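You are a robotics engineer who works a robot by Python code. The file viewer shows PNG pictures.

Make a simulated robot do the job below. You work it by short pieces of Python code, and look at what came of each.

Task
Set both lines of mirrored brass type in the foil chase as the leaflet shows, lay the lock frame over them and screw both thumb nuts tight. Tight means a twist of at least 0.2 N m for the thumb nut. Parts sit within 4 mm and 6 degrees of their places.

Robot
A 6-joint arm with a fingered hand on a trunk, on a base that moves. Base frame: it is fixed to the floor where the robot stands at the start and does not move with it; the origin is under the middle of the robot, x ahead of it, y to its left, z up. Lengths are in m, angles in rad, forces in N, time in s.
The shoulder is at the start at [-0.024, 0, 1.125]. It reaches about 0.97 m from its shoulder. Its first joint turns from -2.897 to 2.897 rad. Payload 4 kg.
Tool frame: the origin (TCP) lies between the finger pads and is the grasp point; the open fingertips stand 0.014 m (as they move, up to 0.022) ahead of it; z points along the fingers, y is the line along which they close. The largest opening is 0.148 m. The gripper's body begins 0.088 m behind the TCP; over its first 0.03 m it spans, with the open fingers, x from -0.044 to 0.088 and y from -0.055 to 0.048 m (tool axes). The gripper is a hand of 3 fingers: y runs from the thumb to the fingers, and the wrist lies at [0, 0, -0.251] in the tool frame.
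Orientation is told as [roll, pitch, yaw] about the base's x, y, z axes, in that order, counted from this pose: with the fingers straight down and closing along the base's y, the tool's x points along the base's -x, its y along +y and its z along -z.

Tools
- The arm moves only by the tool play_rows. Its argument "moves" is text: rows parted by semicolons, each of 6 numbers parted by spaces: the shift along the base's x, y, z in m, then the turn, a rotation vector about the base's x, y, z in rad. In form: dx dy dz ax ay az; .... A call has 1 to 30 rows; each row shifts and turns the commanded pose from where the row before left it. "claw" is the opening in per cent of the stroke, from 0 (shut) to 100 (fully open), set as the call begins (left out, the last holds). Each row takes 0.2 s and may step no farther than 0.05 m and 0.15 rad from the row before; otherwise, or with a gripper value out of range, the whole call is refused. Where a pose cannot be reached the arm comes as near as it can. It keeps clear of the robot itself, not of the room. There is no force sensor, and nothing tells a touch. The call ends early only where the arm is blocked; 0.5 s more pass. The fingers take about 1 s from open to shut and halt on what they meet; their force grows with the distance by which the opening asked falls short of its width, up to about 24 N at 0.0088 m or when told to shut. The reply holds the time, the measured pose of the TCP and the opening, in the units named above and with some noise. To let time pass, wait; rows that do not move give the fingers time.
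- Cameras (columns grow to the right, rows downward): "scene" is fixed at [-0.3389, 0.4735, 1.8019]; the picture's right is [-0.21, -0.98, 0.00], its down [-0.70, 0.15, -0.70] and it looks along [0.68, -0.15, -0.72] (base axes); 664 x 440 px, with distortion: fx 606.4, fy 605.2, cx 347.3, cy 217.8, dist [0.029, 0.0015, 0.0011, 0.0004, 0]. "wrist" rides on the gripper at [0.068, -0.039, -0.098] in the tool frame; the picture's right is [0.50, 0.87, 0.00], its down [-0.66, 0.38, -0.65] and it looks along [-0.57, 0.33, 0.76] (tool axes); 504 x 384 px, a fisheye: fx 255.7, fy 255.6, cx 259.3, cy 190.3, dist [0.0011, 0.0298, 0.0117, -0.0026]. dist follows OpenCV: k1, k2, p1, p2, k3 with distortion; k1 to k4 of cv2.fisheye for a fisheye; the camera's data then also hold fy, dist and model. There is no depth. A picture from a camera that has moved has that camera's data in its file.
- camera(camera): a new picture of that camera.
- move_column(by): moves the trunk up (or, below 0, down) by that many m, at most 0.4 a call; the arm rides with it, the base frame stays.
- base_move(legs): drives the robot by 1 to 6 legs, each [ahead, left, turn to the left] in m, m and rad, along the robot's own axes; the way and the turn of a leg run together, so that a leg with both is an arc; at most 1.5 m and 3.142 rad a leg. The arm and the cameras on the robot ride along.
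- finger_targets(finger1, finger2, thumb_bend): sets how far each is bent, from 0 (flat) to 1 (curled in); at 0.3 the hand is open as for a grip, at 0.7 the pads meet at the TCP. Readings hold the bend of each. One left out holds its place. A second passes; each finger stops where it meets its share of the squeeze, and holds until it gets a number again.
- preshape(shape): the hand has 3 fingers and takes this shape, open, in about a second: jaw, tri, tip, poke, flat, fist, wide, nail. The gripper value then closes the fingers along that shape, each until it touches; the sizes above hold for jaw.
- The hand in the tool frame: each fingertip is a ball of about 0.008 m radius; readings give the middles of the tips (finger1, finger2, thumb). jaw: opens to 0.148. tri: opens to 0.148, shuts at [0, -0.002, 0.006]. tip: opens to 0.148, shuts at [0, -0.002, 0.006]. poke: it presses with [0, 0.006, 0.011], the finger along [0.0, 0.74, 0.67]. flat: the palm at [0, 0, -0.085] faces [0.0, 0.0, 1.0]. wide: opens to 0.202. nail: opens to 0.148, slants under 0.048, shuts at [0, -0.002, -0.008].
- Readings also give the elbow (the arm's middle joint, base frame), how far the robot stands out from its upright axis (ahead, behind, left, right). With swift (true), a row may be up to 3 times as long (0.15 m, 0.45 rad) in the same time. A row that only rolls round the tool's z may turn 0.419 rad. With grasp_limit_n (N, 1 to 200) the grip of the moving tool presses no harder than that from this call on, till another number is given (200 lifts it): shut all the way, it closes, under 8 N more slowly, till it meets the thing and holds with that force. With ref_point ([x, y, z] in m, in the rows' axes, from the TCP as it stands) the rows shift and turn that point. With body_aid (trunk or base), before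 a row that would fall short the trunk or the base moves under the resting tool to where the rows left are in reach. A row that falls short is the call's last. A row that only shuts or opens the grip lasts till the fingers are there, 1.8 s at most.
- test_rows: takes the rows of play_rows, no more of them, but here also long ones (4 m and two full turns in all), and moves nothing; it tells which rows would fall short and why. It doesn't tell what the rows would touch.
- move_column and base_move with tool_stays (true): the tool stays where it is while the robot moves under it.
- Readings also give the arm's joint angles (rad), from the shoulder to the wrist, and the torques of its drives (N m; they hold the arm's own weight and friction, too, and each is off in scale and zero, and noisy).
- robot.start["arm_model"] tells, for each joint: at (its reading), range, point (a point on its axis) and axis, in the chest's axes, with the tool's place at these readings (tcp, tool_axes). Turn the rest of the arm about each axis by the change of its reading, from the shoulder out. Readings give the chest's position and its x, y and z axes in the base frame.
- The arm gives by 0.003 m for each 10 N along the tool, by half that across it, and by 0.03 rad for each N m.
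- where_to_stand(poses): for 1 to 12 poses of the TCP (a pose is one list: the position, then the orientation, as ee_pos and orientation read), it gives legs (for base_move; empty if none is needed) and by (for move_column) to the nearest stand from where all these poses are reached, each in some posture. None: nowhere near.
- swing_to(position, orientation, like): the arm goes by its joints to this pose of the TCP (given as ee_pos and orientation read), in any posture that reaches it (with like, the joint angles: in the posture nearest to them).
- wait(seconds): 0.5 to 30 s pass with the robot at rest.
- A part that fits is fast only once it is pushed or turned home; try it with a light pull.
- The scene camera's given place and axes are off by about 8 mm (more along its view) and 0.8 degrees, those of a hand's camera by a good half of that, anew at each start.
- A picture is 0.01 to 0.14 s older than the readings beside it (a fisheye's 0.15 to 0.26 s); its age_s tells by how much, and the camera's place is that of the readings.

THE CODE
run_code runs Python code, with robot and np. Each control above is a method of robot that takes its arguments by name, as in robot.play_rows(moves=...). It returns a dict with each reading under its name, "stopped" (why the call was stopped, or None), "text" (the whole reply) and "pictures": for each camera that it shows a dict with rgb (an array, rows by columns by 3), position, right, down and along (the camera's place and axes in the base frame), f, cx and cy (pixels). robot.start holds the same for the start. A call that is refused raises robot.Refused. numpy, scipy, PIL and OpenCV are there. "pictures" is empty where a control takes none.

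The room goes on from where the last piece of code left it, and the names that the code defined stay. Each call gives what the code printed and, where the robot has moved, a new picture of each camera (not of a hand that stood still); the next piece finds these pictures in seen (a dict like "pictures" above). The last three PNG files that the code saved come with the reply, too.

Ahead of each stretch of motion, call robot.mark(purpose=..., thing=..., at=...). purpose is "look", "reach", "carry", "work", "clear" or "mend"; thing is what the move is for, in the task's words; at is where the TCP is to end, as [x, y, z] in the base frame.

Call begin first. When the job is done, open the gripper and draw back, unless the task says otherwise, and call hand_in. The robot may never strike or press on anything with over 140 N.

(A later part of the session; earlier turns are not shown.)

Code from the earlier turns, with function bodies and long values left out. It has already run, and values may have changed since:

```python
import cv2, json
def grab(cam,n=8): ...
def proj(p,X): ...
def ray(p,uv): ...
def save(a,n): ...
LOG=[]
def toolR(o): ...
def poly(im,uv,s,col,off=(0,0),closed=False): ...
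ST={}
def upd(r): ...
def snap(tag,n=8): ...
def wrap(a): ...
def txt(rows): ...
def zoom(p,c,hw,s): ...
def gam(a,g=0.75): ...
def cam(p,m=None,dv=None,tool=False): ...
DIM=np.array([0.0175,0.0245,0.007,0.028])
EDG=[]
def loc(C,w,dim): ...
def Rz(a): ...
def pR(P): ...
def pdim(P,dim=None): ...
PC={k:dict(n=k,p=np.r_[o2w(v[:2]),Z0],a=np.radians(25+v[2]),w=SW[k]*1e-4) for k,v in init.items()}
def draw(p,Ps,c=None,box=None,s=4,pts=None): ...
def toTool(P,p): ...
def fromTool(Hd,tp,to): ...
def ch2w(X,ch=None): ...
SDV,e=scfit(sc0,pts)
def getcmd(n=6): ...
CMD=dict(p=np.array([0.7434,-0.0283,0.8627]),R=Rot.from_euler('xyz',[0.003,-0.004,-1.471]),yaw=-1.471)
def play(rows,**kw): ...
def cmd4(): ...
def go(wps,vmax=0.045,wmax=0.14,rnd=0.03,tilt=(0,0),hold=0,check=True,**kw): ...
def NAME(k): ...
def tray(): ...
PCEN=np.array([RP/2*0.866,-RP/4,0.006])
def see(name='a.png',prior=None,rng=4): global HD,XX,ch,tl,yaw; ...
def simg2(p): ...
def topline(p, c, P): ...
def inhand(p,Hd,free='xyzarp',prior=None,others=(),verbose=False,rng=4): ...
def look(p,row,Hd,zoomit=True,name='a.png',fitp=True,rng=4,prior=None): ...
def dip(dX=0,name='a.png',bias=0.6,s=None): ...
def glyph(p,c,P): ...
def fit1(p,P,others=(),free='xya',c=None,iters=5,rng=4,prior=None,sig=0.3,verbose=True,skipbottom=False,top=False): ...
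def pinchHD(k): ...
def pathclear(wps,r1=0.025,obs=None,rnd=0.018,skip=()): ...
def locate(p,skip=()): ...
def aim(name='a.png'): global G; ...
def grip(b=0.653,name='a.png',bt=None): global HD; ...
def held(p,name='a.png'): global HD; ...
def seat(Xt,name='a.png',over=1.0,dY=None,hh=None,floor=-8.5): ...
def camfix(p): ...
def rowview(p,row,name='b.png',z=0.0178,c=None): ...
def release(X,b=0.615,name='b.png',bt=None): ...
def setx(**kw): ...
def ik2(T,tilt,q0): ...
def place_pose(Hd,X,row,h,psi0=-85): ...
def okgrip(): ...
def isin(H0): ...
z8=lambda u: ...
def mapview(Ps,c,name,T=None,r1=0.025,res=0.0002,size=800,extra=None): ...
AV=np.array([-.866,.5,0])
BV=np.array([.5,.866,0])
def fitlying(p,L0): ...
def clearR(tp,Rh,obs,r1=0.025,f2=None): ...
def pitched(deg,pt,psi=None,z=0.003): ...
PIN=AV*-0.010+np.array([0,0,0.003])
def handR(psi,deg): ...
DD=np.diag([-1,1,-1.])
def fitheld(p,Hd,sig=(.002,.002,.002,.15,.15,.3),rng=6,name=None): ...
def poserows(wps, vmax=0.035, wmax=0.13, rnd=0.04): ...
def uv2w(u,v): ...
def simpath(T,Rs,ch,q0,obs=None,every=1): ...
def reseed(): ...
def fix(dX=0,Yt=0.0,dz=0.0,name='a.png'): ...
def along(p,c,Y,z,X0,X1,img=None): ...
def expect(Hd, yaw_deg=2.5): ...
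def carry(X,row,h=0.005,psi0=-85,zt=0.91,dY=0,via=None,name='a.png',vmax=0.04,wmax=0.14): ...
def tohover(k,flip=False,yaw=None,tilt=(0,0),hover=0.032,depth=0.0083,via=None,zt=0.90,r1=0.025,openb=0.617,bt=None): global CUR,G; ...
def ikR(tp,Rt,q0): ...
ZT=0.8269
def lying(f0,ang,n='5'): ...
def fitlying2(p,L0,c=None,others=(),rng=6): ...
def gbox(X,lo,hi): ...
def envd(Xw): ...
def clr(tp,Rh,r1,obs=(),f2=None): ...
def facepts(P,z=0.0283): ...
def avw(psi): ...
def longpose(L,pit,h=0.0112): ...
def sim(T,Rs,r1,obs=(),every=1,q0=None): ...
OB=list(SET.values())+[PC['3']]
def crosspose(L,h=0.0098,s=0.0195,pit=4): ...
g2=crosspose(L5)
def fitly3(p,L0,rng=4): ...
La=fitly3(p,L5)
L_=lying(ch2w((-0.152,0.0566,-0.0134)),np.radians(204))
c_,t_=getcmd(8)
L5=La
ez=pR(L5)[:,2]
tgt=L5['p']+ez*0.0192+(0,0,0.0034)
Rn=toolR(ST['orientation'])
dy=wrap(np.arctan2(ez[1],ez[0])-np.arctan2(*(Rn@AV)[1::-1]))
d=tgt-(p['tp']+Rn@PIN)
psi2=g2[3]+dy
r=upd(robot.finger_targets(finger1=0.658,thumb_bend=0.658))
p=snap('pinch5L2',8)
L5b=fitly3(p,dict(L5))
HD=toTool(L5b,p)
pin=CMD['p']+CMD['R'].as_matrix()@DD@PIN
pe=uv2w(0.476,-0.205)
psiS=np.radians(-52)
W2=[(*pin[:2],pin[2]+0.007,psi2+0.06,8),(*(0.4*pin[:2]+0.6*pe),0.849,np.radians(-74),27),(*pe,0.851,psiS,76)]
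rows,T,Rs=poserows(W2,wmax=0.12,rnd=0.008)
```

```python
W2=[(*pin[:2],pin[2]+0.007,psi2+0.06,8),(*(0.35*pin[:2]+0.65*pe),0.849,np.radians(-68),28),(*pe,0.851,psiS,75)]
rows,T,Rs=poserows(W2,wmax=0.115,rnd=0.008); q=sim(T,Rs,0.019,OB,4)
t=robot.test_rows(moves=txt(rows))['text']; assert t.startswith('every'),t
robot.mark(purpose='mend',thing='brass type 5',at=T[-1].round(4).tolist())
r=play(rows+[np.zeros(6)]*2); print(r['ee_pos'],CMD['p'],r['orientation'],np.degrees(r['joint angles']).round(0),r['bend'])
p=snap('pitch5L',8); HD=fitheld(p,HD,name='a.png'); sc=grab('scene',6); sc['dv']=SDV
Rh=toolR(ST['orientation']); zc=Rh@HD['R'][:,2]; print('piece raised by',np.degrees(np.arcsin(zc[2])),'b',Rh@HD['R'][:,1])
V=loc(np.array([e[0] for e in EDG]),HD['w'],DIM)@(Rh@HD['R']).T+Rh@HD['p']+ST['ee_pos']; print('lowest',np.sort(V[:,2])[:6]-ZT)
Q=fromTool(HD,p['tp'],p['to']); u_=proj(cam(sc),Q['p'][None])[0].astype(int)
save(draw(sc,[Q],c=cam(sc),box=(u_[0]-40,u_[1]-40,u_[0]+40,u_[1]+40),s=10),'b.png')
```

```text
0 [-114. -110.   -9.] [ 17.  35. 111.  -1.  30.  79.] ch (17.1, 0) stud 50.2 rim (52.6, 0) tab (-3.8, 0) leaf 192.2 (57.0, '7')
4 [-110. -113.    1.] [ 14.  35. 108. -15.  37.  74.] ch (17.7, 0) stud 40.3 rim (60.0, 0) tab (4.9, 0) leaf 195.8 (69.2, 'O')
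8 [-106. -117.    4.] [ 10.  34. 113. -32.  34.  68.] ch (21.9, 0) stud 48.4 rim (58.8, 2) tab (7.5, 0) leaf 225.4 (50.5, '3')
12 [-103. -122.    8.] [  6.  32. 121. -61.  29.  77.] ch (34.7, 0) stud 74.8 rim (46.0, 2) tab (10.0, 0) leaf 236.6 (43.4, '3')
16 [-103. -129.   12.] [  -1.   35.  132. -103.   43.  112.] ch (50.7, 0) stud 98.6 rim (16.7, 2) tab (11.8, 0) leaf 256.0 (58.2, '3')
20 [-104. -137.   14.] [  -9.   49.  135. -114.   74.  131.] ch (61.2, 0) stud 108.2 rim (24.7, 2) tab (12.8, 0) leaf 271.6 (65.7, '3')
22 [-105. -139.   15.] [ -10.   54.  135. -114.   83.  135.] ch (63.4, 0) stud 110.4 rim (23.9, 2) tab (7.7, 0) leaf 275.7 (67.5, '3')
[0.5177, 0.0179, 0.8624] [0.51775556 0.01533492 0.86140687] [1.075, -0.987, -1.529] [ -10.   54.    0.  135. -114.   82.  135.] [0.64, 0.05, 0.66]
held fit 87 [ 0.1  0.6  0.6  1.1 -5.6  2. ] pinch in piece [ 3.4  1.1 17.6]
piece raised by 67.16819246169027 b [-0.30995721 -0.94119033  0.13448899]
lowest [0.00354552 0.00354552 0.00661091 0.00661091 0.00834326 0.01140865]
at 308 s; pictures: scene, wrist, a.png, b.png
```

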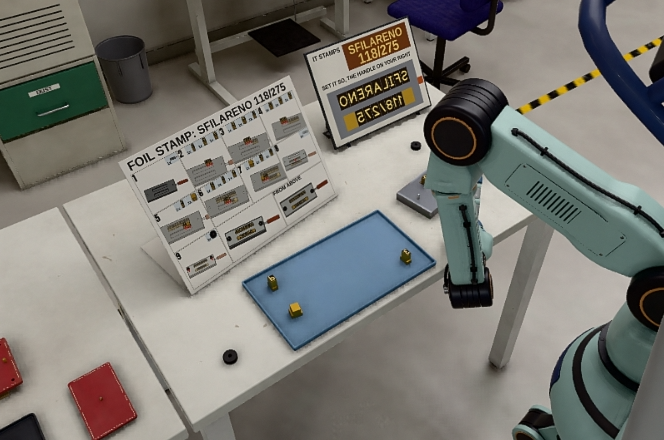

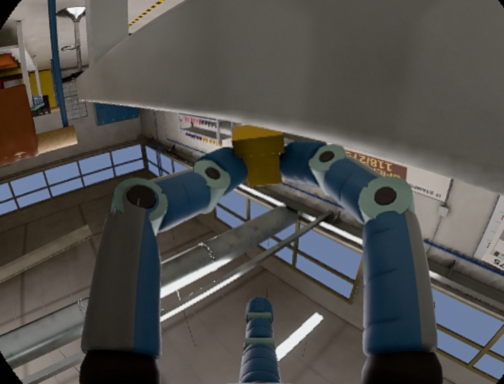

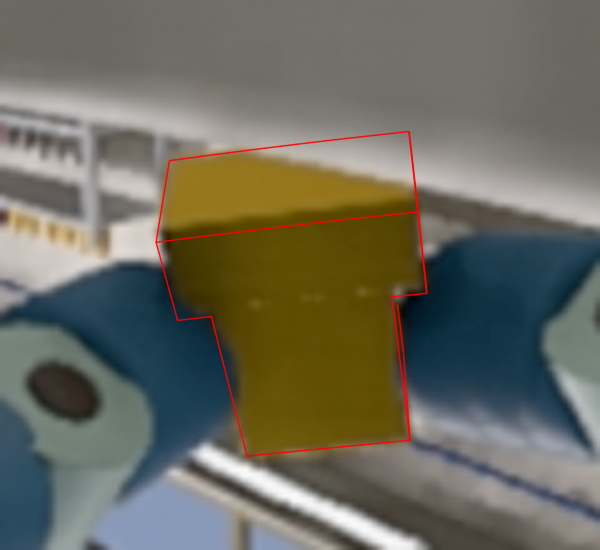

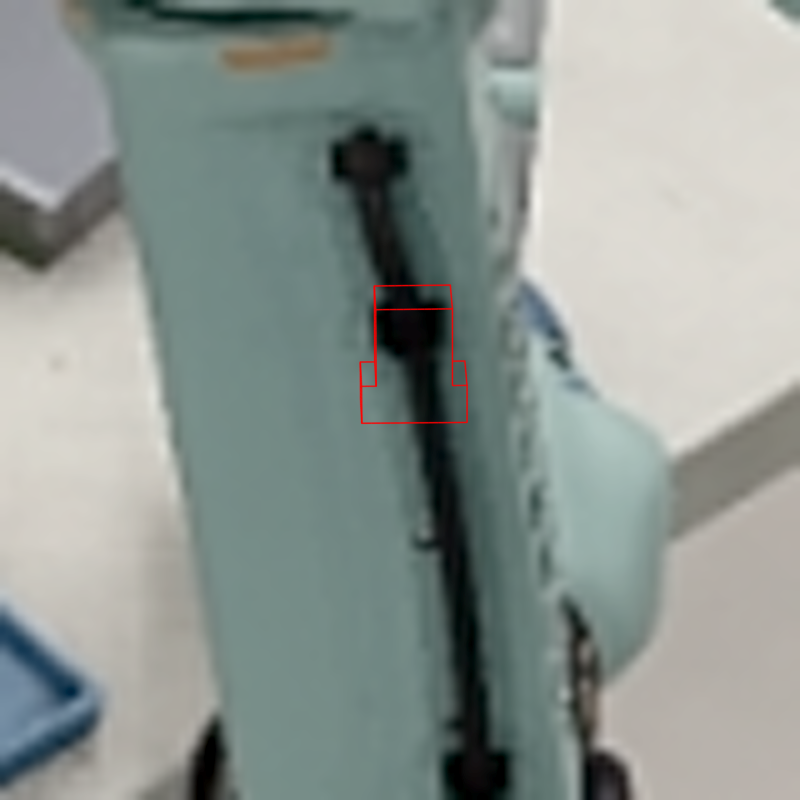

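```python
c=cam(p); print(c['position'],c['position'][:2]@uv2w(1,0))
im=gam(cv2.resize(p['rgb'],None,fx=2.5,fy=2.5,interpolation=cv2.INTER_CUBIC))
vs=np.linspace(-0.55,0.1,60)
for z,col in((ZT,(255,0,0)),(ZT-0.003,(0,255,0))):
    X=np.array([np.r_[uv2w(0.439,v),z] for v in vs]); k=(X-c['position'])@c['along']>0.005; poly(im,proj(c,X[k]),2.5,col,(0,0))
save(im[100:600],'a.png')
g_=p['rgb'].astype(float).mean(2); out=[]
for u in(100,130,160,200,300,340,400,450,490):
    X=np.array([np.r_[uv2w(0.439,v),ZT] for v in np.linspace(-0.6,0.1,2000)]); k=(X-c['position'])@c['along']>0.005; uv=proj(c,X[k]); v0=uv[np.argmin(abs(uv[:,0]-u)),1]
    col=g_[int(v0)-12:int(v0)+18,u]; j=np.argmax(-np.diff(col)); ve=int(v0)-12+j+0.5
    d=ray(c,np.array([[u,ve]]))[0]; t=(0.439-c['position'][:2]@uv2w(1,0))/(d[:2]@uv2w(1,0)); out.append((u,round(v0,1),ve,round(t,3),round((c['position'][2]+t*d[2]-ZT)*1000,1)))
print(out)
```

```text
[0.40997259 0.06074382 0.80948331] 0.3972720589284788
[(100, np.float64(106.2), np.float64(102.5), np.float64(0.281), np.float64(-4.0)), (130, np.float64(113.1), np.float64(105.5), np.float64(0.164), np.float64(-4.8)), (160, np.float64(120.3), np.float64(110.5), np.float64(0.116), np.float64(-4.5)), (200, np.float64(130.6), np.float64(136.5), np.float64(0.087), np.float64(2.1)), (300, np.float64(159.4), np.float64(151.5), np.float64(0.055), np.float64(-1.7)), (340, np.float64(172.0), np.float64(176.5), np.float64(0.05), np.float64(0.9)), (400, np.float64(193.0), np.float64(192.5), np.float64(0.046), np.float64(-0.0)), (450, np.float64(211.2), np.float64(204.5), np.float64(0.045), np.float64(-1.1)), (490, np.float64(226.7), np.float64(215.5), np.float64(0.045), np.float64(-1.7))]
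at 308 s; pictures: a.png
```

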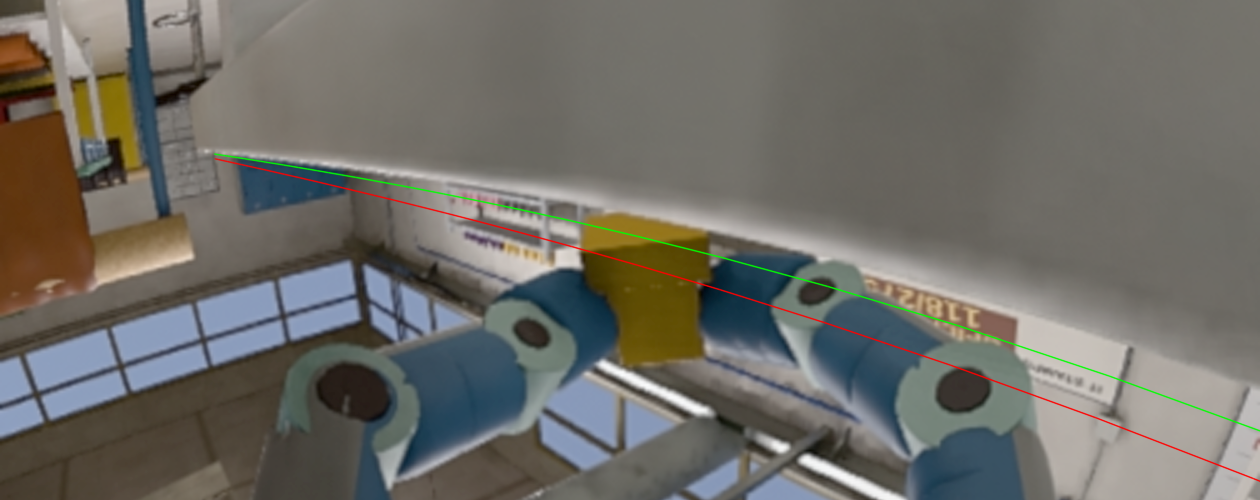

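```python
le=-avw(psiS)
robot.mark(purpose='mend',thing='brass type 5',at=(CMD['p']+le*0.003+(0,0,-0.0085)).round(4).tolist())
r=play([np.r_[(0,0,-0.003),0,0,0],np.r_[(0,0,-0.003),0,0,0],np.r_[0.0012*le+(0,0,-0.0018),0,0,0],np.r_[0.002*le+(0,0,-0.0006),0,0,0]]+[np.zeros(6)]); print(r['ee_pos'],r['joint torques'],r['bend'])
p=snap('down5L',8); HD=fitheld(p,HD,name='a.png')
Rh=toolR(ST['orientation']); zc=Rh@HD['R'][:,2]; print('piece raised by',np.degrees(np.arcsin(zc[2])),'b',Rh@HD['R'][:,1])
V=loc(np.array([e[0] for e in EDG]),HD['w'],DIM)@(Rh@HD['R']).T+Rh@HD['p']+ST['ee_pos']; print('lowest',np.sort(V[:,2])[:6]-ZT)
```

```text
[0.515, 0.0177, 0.8538] [-1.17, -17.7, -0.11, 1.21, 0.32, 1.1, 0.01] [0.64, 0.05, 0.66]
held fit 46 [ 0.1 -0.5  0.1 -1.2  0.3  4.6] pinch in piece [ 2.9  1.2 17.6]
piece raised by 62.80389201014103 b [-0.31862589 -0.93872254  0.13144402]
lowest [-0.00498973 -0.00498973 -0.00199375 -0.00199375  0.00078017  0.00301686]
at 309 s; pictures: scene, wrist, a.png
```

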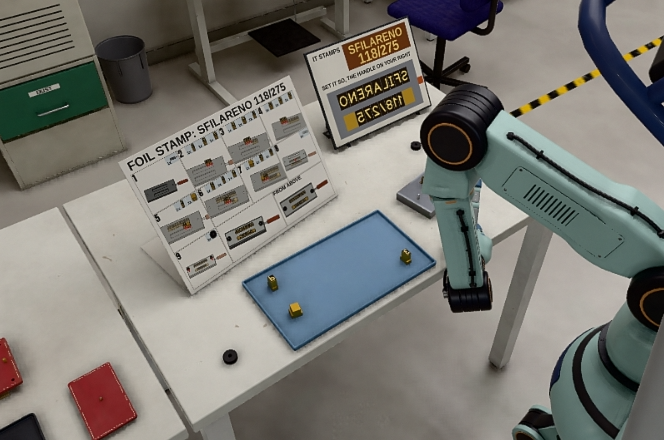

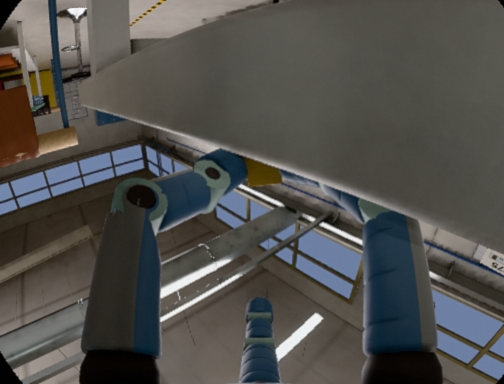

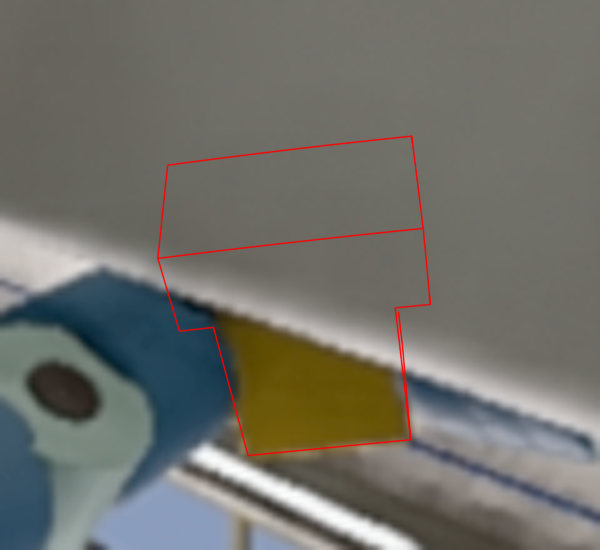

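```python
pa=[q for q in LOG if q['tag']=='pitch5L'][-1]; pb=p
def edgepts(p,z0,us):
    c=cam(p); g_=cv2.GaussianBlur(p['rgb'].astype(float).mean(2),(0,0),0.6); X=np.array([np.r_[uv2w(0.439,v),z0] for v in np.linspace(-0.6,0.1,3000)]); k=(X-c['position'])@c['along']>0.005; uv=proj(c,X[k]); o=[]
    for u in us:
        v0=int(uv[np.argmin(abs(uv[:,0]-u)),1]); col=g_[v0-10:v0+11,u]; dd=-np.diff(col); j=np.argmax(dd)
        if dd[j]>9 and 0<j<len(dd)-1: o.append((u,v0-10+j+0.5+0.5*(dd[j-1]-dd[j+1])/(dd[j-1]-2*dd[j]+dd[j+1])))
    return np.array(o)
ea=edgepts(pa,ZT-0.0045,list(range(100,150,3))+list(range(236,345,4))); eb=edgepts(pb,ZT-0.0045,list(range(100,150,3))+list(range(205,480,4)))
ims=[]
for q_,e in((pa,ea),(pb,eb)):
    c=cam(q_); d=ray(c,e); el=np.arctan2(d[:,2],d[:,:2]@uv2w(1,0)); k=e[:,0]>200
    print(c['position'][:2]@uv2w(1,0),c['position'][2],'elev far',np.degrees(np.median(el[~k])),'near',np.degrees(np.percentile(el[k],[25,50,75])),'z at u=.439',(c['position'][2]+(0.439-c['position'][:2]@uv2w(1,0))*np.tan(np.median(el[k]))-ZT)*1000)
    im=gam(cv2.resize(q_['rgb'],None,fx=2.5,fy=2.5,interpolation=cv2.INTER_CUBIC))
    for u in e: cv2.circle(im,tuple(np.round((u+.5)*2.5-.5).astype(int)),2,(255,0,0),-1)
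    ims.append(im[200:620])
save(np.vstack(ims),'a.png')
save(np.hstack([gam(zoom(pa,(262,170),30,9)),gam(zoom(pb,(262,170),30,9))]),'b.png')
```

```text
0.3972720589284788 0.8094833086049213 elev far 17.36744978702281 near [16.3601909  16.40589129 16.46892775] z at u=.439 -5.130828105861185
0.3945947953915825 0.8008942764403391 elev far 27.587466219207982 near [26.72332637 26.75838704 26.84109913] z at u=.439 -3.615505771248917
at 309 s; pictures: a.png, b.png
```

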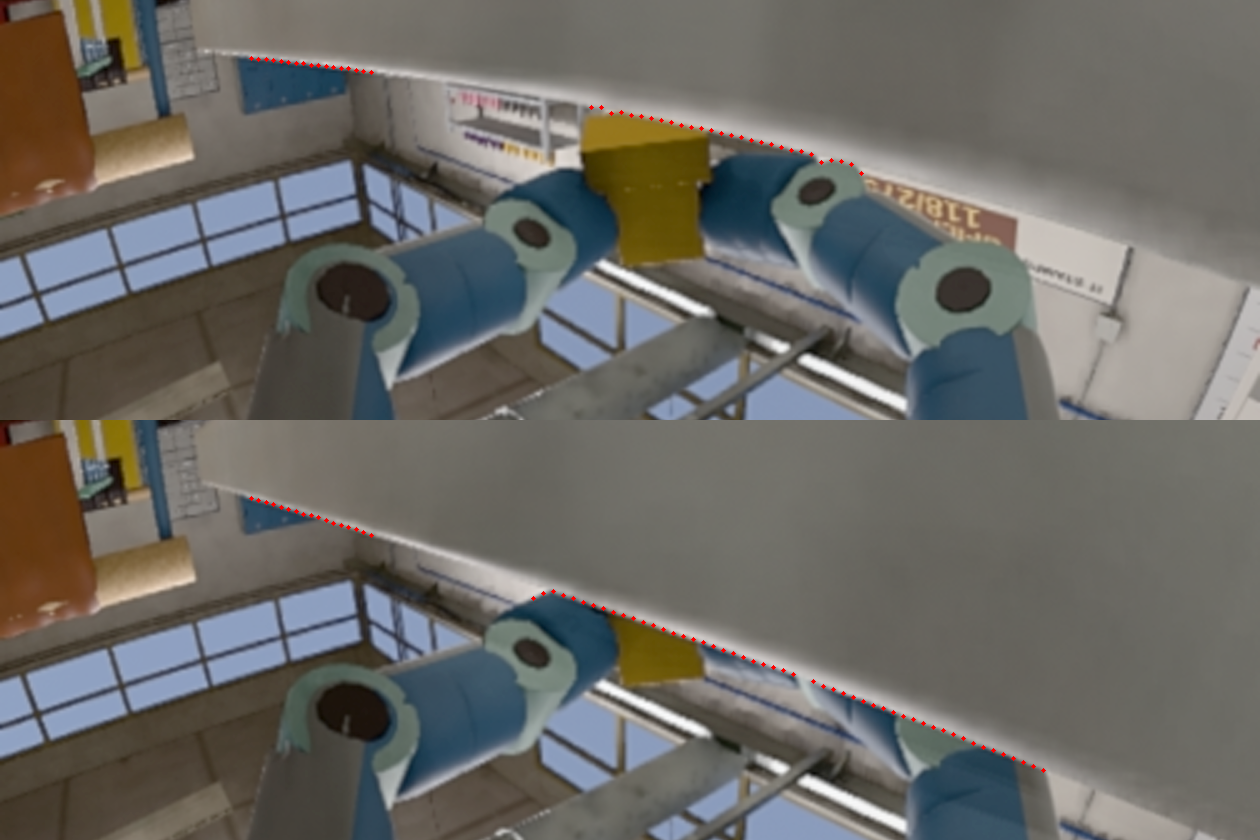

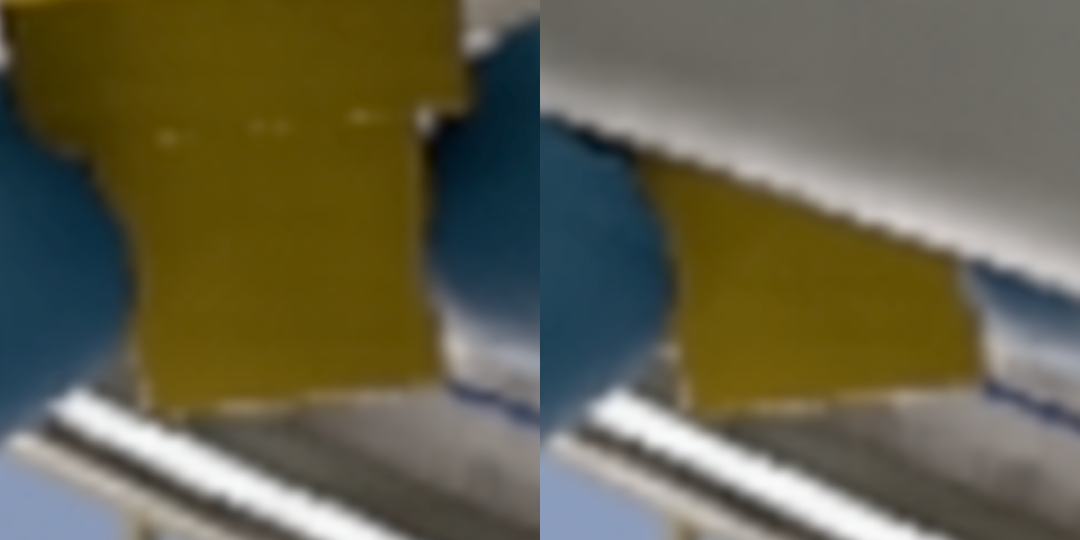

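```python
r=play([np.r_[0.0005*le+(0,0,-0.0018),0,0,0],np.r_[0.002*le+(0,0,-0.001),0,0,0]]+[np.zeros(6)]*2); print(r['ee_pos'],r['joint torques'],r['bend'])
p=snap('down5L2',8)
save(np.hstack([gam(zoom(pb,(262,170),30,9)),gam(zoom(p,(262,170),30,9))]),'b.png')
```

```text
[0.5122, 0.0184, 0.8507] [-1.19, -16.73, -0.14, 1.27, 0.27, 1.05, -0.01] [0.64, 0.05, 0.66]
at 310 s; pictures: scene, wrist, b.png
```

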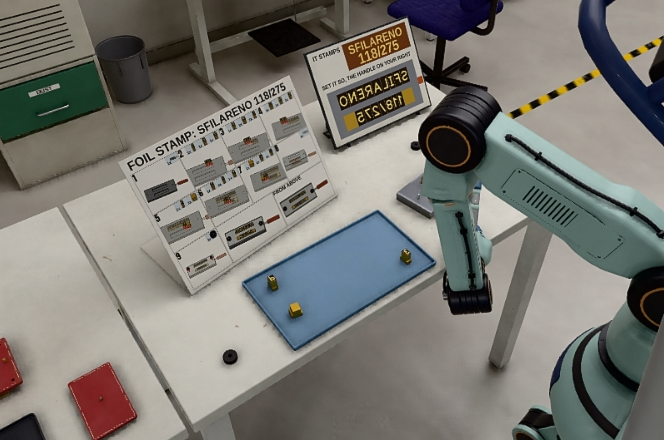

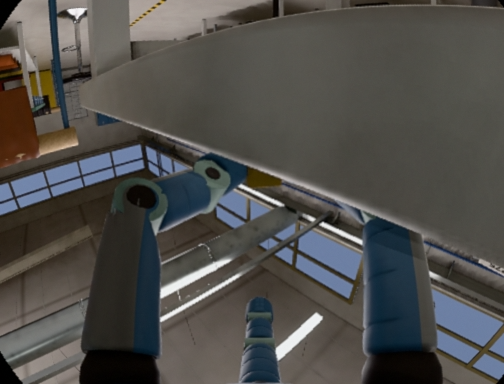

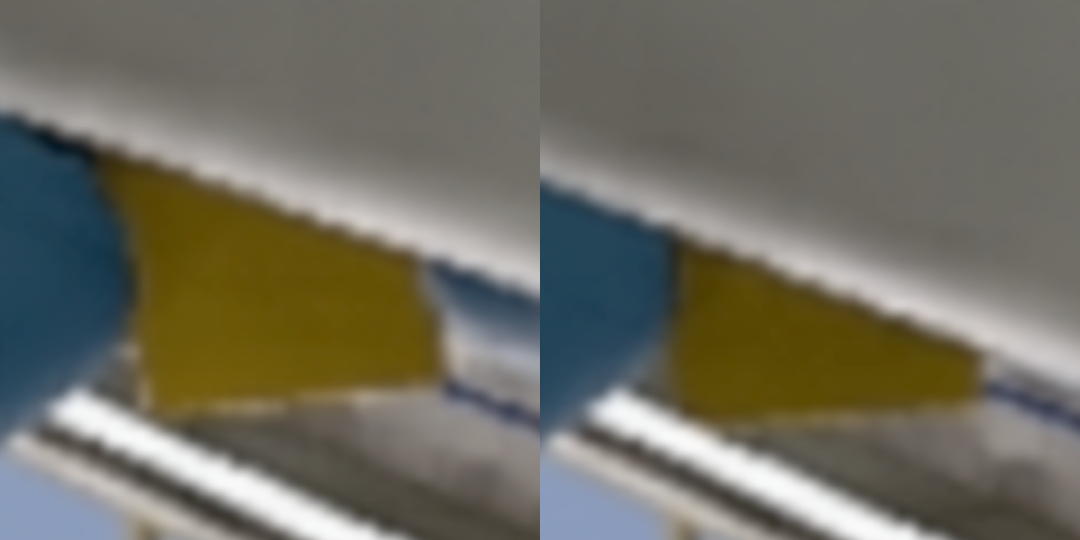

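```python
r=upd(robot.finger_targets(finger1=0.617,thumb_bend=0.617)); print(r['fingertips'],r['bend'],r['joint torques'])
p=snap('stand5',8)
save(np.hstack([gam(zoom(pb,(262,170),30,9)),gam(zoom(p,(262,170),30,9))]),'b.png')
```

```text
[[0.0211, 0.0121, 0.0051], [-0.0955, 0.0547, -0.012], [0.0003, -0.0255, 0.0061]] [0.61, 0.05, 0.61] [-1.09, -17.08, -0.12, 1.08, 0.27, 0.99, -0.03]
at 310 s; pictures: scene, wrist, b.png
```

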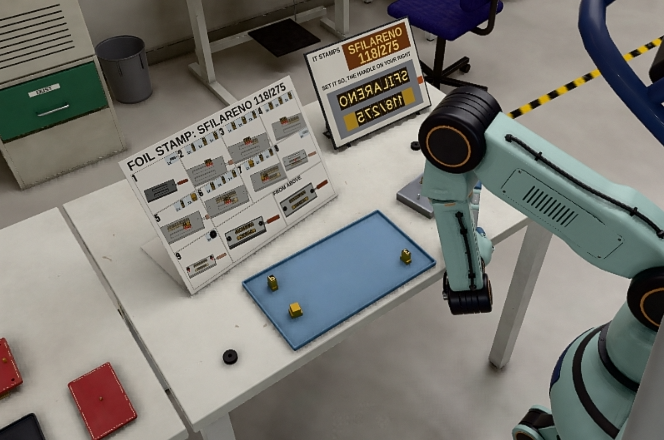

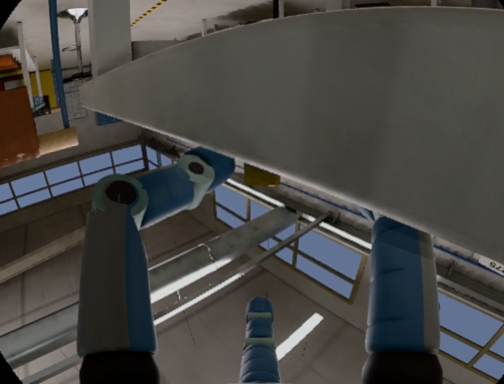

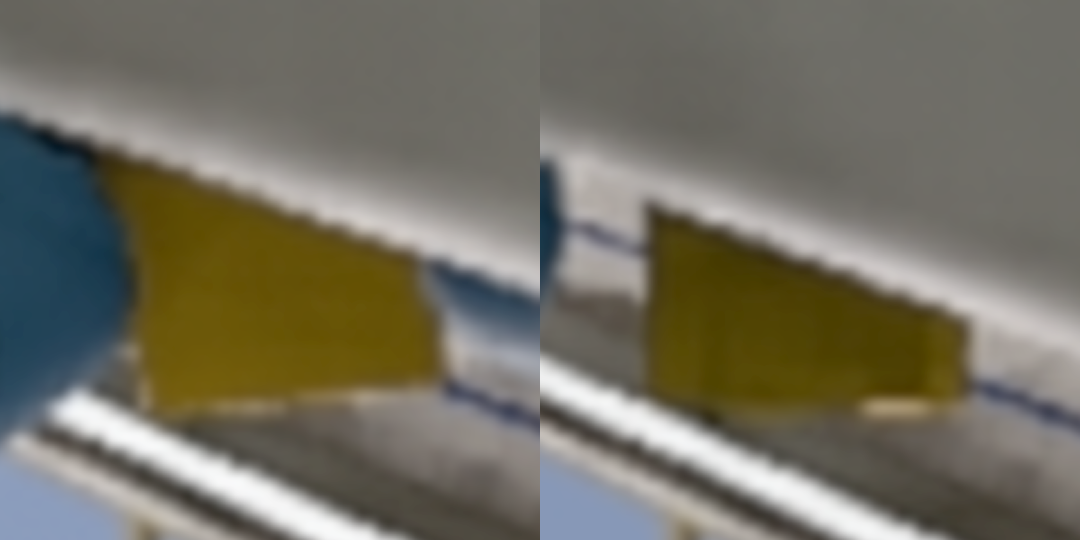

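```python
c=cam(p); d=ray(c,np.array([[232+(648-540)/9,140+412/9],[232+(968-540)/9,140+405/9]])); dist=0.0165/np.linalg.norm(d[0]/np.linalg.norm(d[0])-d[1]/np.linalg.norm(d[1]))
top=c['position']+dist*(d/np.linalg.norm(d,axis=1)[:,None]).mean(0); ctr=top+avw(psiS)*0.0066; print(dist,top,ctr,CMD['p']+CMD['R'].as_matrix()@DD@PIN)
PC['5'].update(p=np.r_[ctr[:2],ZT-0.003],a=psiS+np.radians(120),gone=False); PC['5'].pop('tilt',None)
pin=CMD['p']+CMD['R'].as_matrix()@DD@PIN
rows,T,Rs=poserows([(*pin[:2],0.876,psiS,70),(*ctr[:2],0.885,psiS-0.17,28),(*ctr[:2],0.879,psiS,0)],wmax=0.12,rnd=0.012)
q=sim(T,Rs,0.025,OB+[PC['5']],2); t=robot.test_rows(moves=txt(rows))['text']; assert t.startswith('every'),t
robot.mark(purpose='mend',thing='brass type 5',at=(T[-1]-(0,0,0.032)).round(4).tolist())
r=play(rows+[np.zeros(6)]*2); print(r['ee_pos'],CMD['p'],r['orientation'],np.degrees(r['joint angles']).round(0))
p=snap('hover5b',8); P=fit1(p,PC['5'],(),rng=8); P=fit1(p,P,(),free='xyza',rng=4); print(P['p'],np.degrees(P['a']))
save(draw(p,[P],box=(190,80,330,190),s=5),'a.png')
```

```text
0.11873602943968273 [0.50479761 0.02210813 0.84698713] [0.51091703 0.01963572 0.84698713] [0.51277279 0.01735878 0.83977137]
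0 [-110. -142.    3.] [ -11.   56.  134. -114.   83.  136.] ch (62.7, 0) stud 110.6 rim (17.0, 2) tab (-3.6, 0) leaf 277.7 (0.5, '5')
2 [-109. -142.   37.] [  -9.   44.  139. -115.   71.  130.] ch (66.3, 0) stud 110.3 rim (32.2, 2) tab (30.5, 2) leaf 280.5 (12.6, '5')
4 [-107. -141.   42.] [  -4.   33.  139. -112.   54.  119.] ch (68.3, 0) stud 110.3 rim (43.0, 2) tab (39.4, 0) leaf 279.9 (18.6, '5')
6 [-106. -140.   44.] [   1.   26.  136. -104.   36.  105.] ch (69.3, 0) stud 110.3 rim (63.9, 2) tab (42.6, 0) leaf 278.9 (21.6, '5')
8 [-105. -139.   43.] [  8.  22. 132. -81.  21.  76.] ch (70.1, 0) stud 110.7 rim (85.4, 0) tab (44.3, 0) leaf 279.3 (23.1, '5')
10 [-104. -138.   40.] [ 16.  22. 126. -28.  17.  15.] ch (70.5, 0) stud 111.4 rim (91.0, 0) tab (43.7, 0) leaf 280.7 (22.6, '5')
12 [-104. -137.   36.] [ 20.  25. 120.   3.  26. -23.] ch (52.4, 1) stud 111.9 rim (92.1, 0) tab (42.0, 0) leaf 281.2 (21.2, '5')
13 [-104. -137.   35.] [ 21.  26. 118.   6.  29. -27.] ch (47.1, 1) stud 111.9 rim (92.1, 0) tab (41.6, 0) leaf 281.1 (20.9, '5')
[0.5196, 0.0171, 0.883] [0.52019556 0.01587492 0.88200687] [-0.004, -0.003, -0.912] [ 21.  26.   0. 118.   5.  29. -26.]
5 n 112 rms 0.16 x 4.88(0.07) y -1.99(0.07) a 0.85(0.57)  
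5 n 111 rms 0.18 x -1.08(0.26) y 0.41(0.11) z 2.14(0.50) a 0.27(0.53)  
[0.51472072 0.01805504 0.82604445] 69.12376899208702
at 314 s; pictures: scene, wrist, a.png
```

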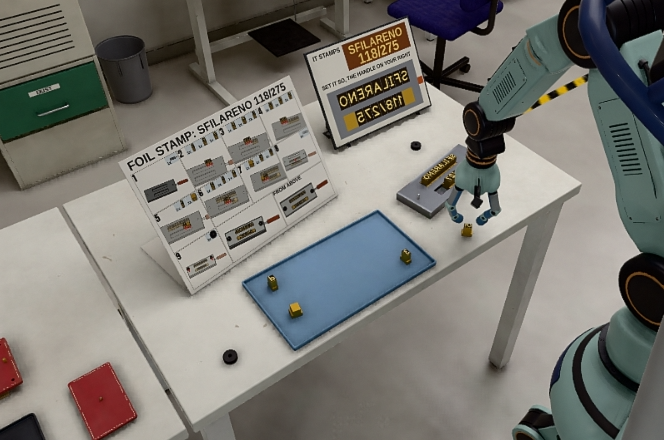

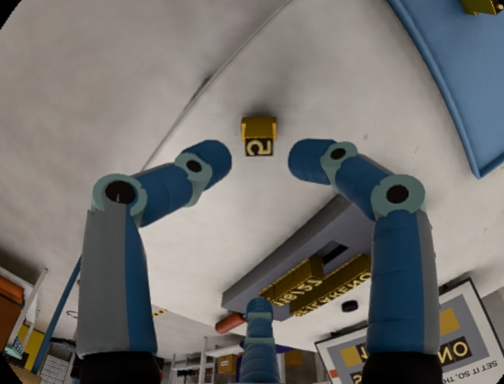

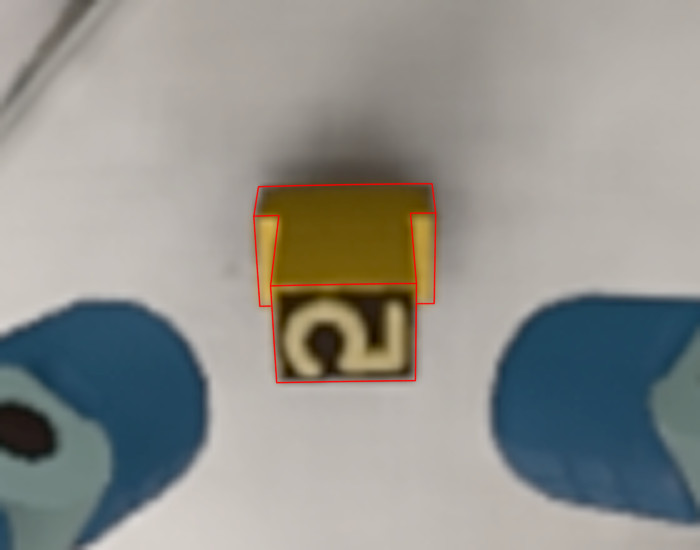

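```python
CUR=dict(k='5',flip=False,depth=0.0085,tilt=(0,0)); P['p'][2]-=0.0002; CUR['P']=P
Rn=toolR(ST['orientation']); b=Rn@BV; dy=wrap(P['a']-np.arctan2(b[1],b[0]))
d=P['p']+(0,0,pdim(P)[3]-CUR['depth'])-Rz(dy)@Rn@PCEN-p['tp']; G=np.r_[CMD['p']+d,CMD['yaw']+dy]; print((d*1000).round(1),np.degrees(dy))
robot.mark(purpose='reach',thing='brass type 5',at=G[:3].round(4).tolist())
go([G],vmax=0.02); r=upd(robot.finger_targets(finger1=0.658,thumb_bend=0.658)); print(r['bend'],r['width'])
p=snap('pinch5b',8); PC['5']['gone']=True
P=fit1(p,P,(),free='xyza',rng=5); HD=toTool(P,p); print(P['p'],'in hand',(np.array([HD['p']@AV,HD['p']@BV,HD['p'][2]])*1000).round(1))
save(draw(p,[P],box=(205,110,320,200),s=5),'a.png')
```

```text
[  5.6  -3.  -32.2] 1.3772209493842908
t 314.8 pos [0.5264, 0.0144, 0.8515] ori [-0.002, 0.004, -0.881] read-cmd [0.6 1.5 1.7] q [ 22.  31. 117.   7.  26. -30.]
[0.66, 0.05, 0.65] 0.0152
5 n 85 rms 0.19 x 2.53(0.21) y 0.01(0.11) z -1.08(0.35) a -2.40(0.46)  
[0.51724909 0.01806943 0.82476774] in hand [-9.8  0.1 26.7]
at 316 s; pictures: scene, wrist, a.png
```

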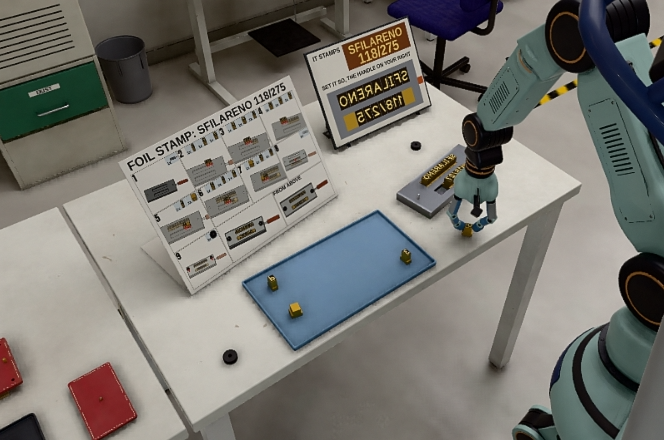

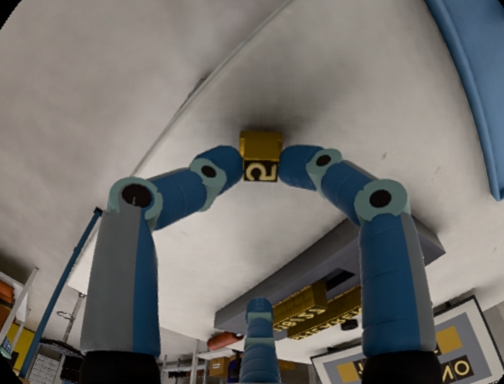

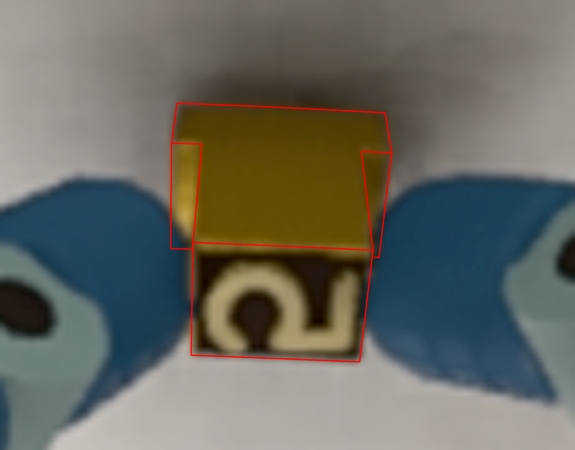

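```python
HD=expect(HD,0.0); p=carry(-0.0328-0.0055,-1,zt=0.882,dY=-0.0005,vmax=0.035)
```

```text
t 318.0 pos [0.6585, 0.0232, 0.8791] ori [-0.005, -0.003, -1.476] read-cmd [1.4 1.7 0.3] q [25. 41. 87.  4. 45.  4.]
5 n 61 rms 0.22 x 0.06(0.54) y 0.62(0.07) z -0.17(0.38) a 4.77(0.49) r 0.68(0.53) p 0.30(1.62) top 33 1 glyph 14.0
chase shift [-0.18  1.24 -0.74] -0.17 87 | foot X -38.94 dY 0.14 h 6.02 yaw 4.83 leanX 0.2 leanY -0.3
actual-cmd [0.4 0.8 1. ]
at 318 s; pictures: scene, wrist, a.png
```

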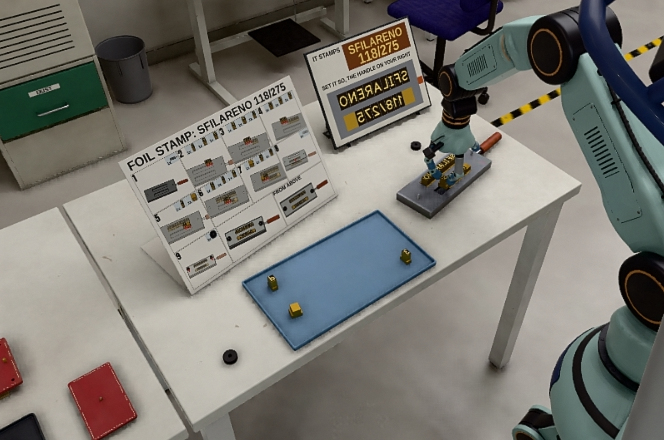

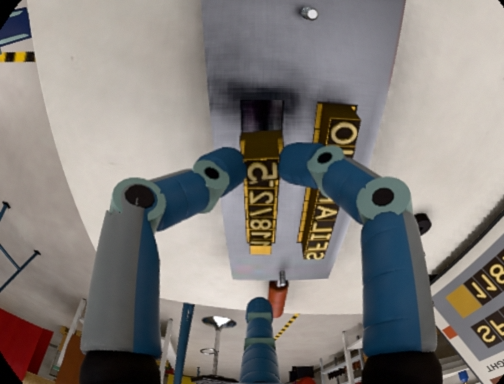

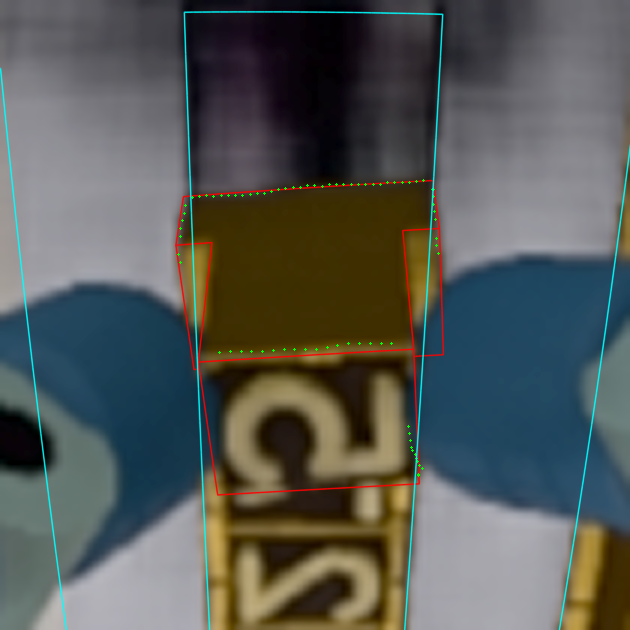

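```python
H0=dict(HD); p=dip(s=-1,bias=0.5)
if isin(H0):
    p=seat(-0.0326,over=2.2,name='c.png'); p=release(-0.0328,b=0.637,bt=0.618)
```

```text
t 319.6 asked [ 0.   -0.44 -9.72] dyaw -4.8 tips [0.0172, 0.0096, 0.006] [-0.0007, -0.0154, 0.0061] tau -21.13 -5.3
5 n 49 rms 0.15 x 0.05(0.66) y 0.01(0.08) z -0.34(0.79) a -0.44(0.52) r -0.25(0.53) p 0.13(1.67) top 32 -1 glyph 14.0
chase shift [-0.21  1.08 -0.02] -0.11 90 | foot X -38.95 dY 0.12 h -3.17 yaw -0.08 leanX 0.1 leanY -0.2
actual-cmd [0.8 1.2 1.9]
in moved in hand -0.17
t 320.7 asked [ 8.55 -0.02 -5.33] tips [0.0164, 0.0076, 0.006] [-0.0007, -0.0154, 0.0061] tau -21.29 -5.39
if unmoved in the hand: X -30.75 dY 0.03 h -8.36
at 322 s; pictures: scene, wrist, a.png, c.png, b.png
```

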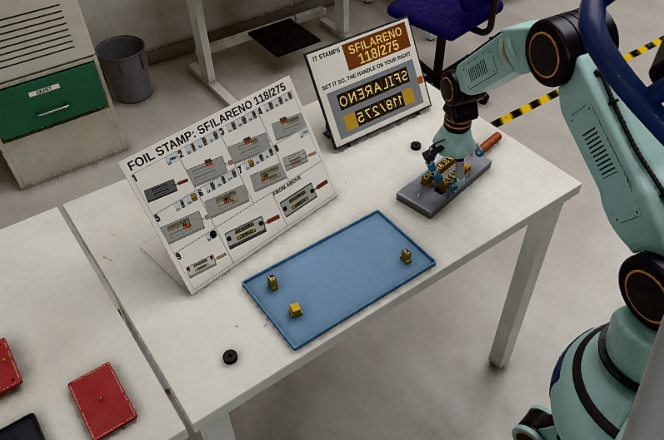

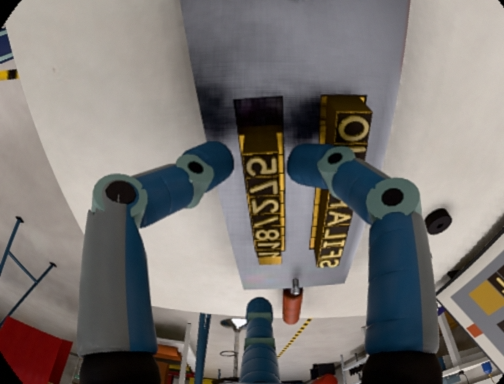

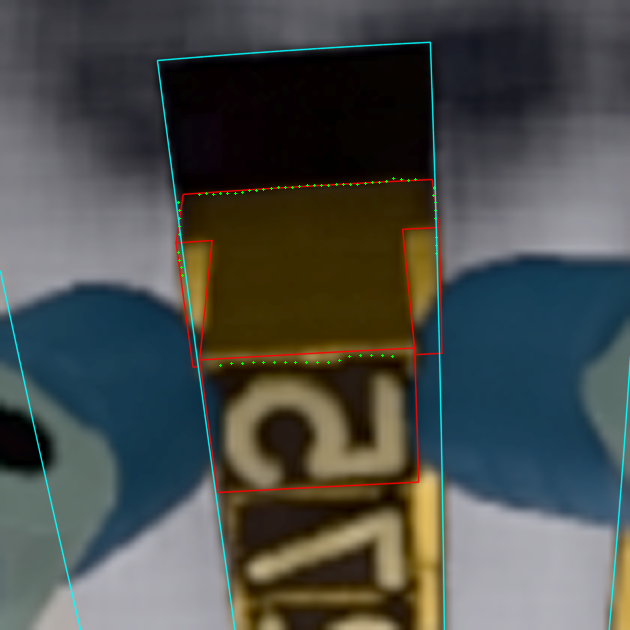

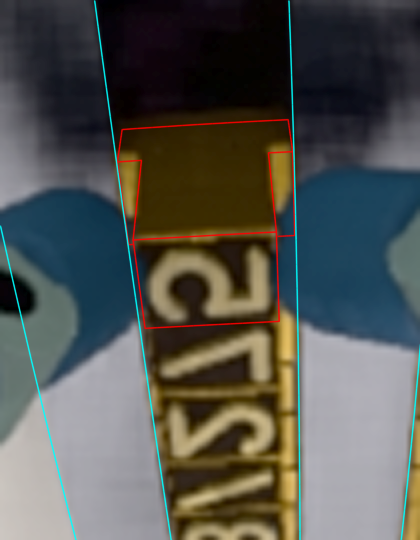

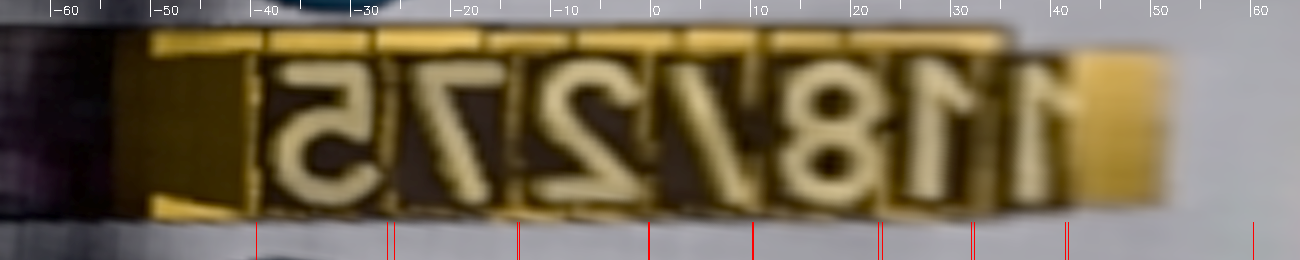

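```python
setx(**{'5':-33.4,'7':-20.0,'2':-7.0})
r=tohover('Q2',yaw=-19,depth=0.0062,hover=0.036); p=aim()
```

```text
path (-2.9, '7', 0, 0) grasp [(19.2, 'P', 1), (74.8, 'leaf', 1)]
t 324.8 pos [0.3907, 0.4254, 0.8888] ori [-0.004, -0.001, -0.334] read-cmd [-0.1  0.5  2.8] q [-25.  44.  79.  -4.  50.  -7.]
[0.61, 0.05, 0.61] [0.0212, 0.0121, 0.0064] [0.0001, -0.0251, 0.0056]
view 2 [ 0.7 -0.3  0.4  0.3 -0.4 -1.2] actual-cmd [ 0.5 -0.4  3.4]
Q2 n 111 rms 0.18 x 0.04(0.06) y -0.11(0.06) a 0.34(0.44)  
shift [ -0.5   0.3 -38.9] dyaw 0.6
at 326 s; pictures: scene, wrist, a.png
```

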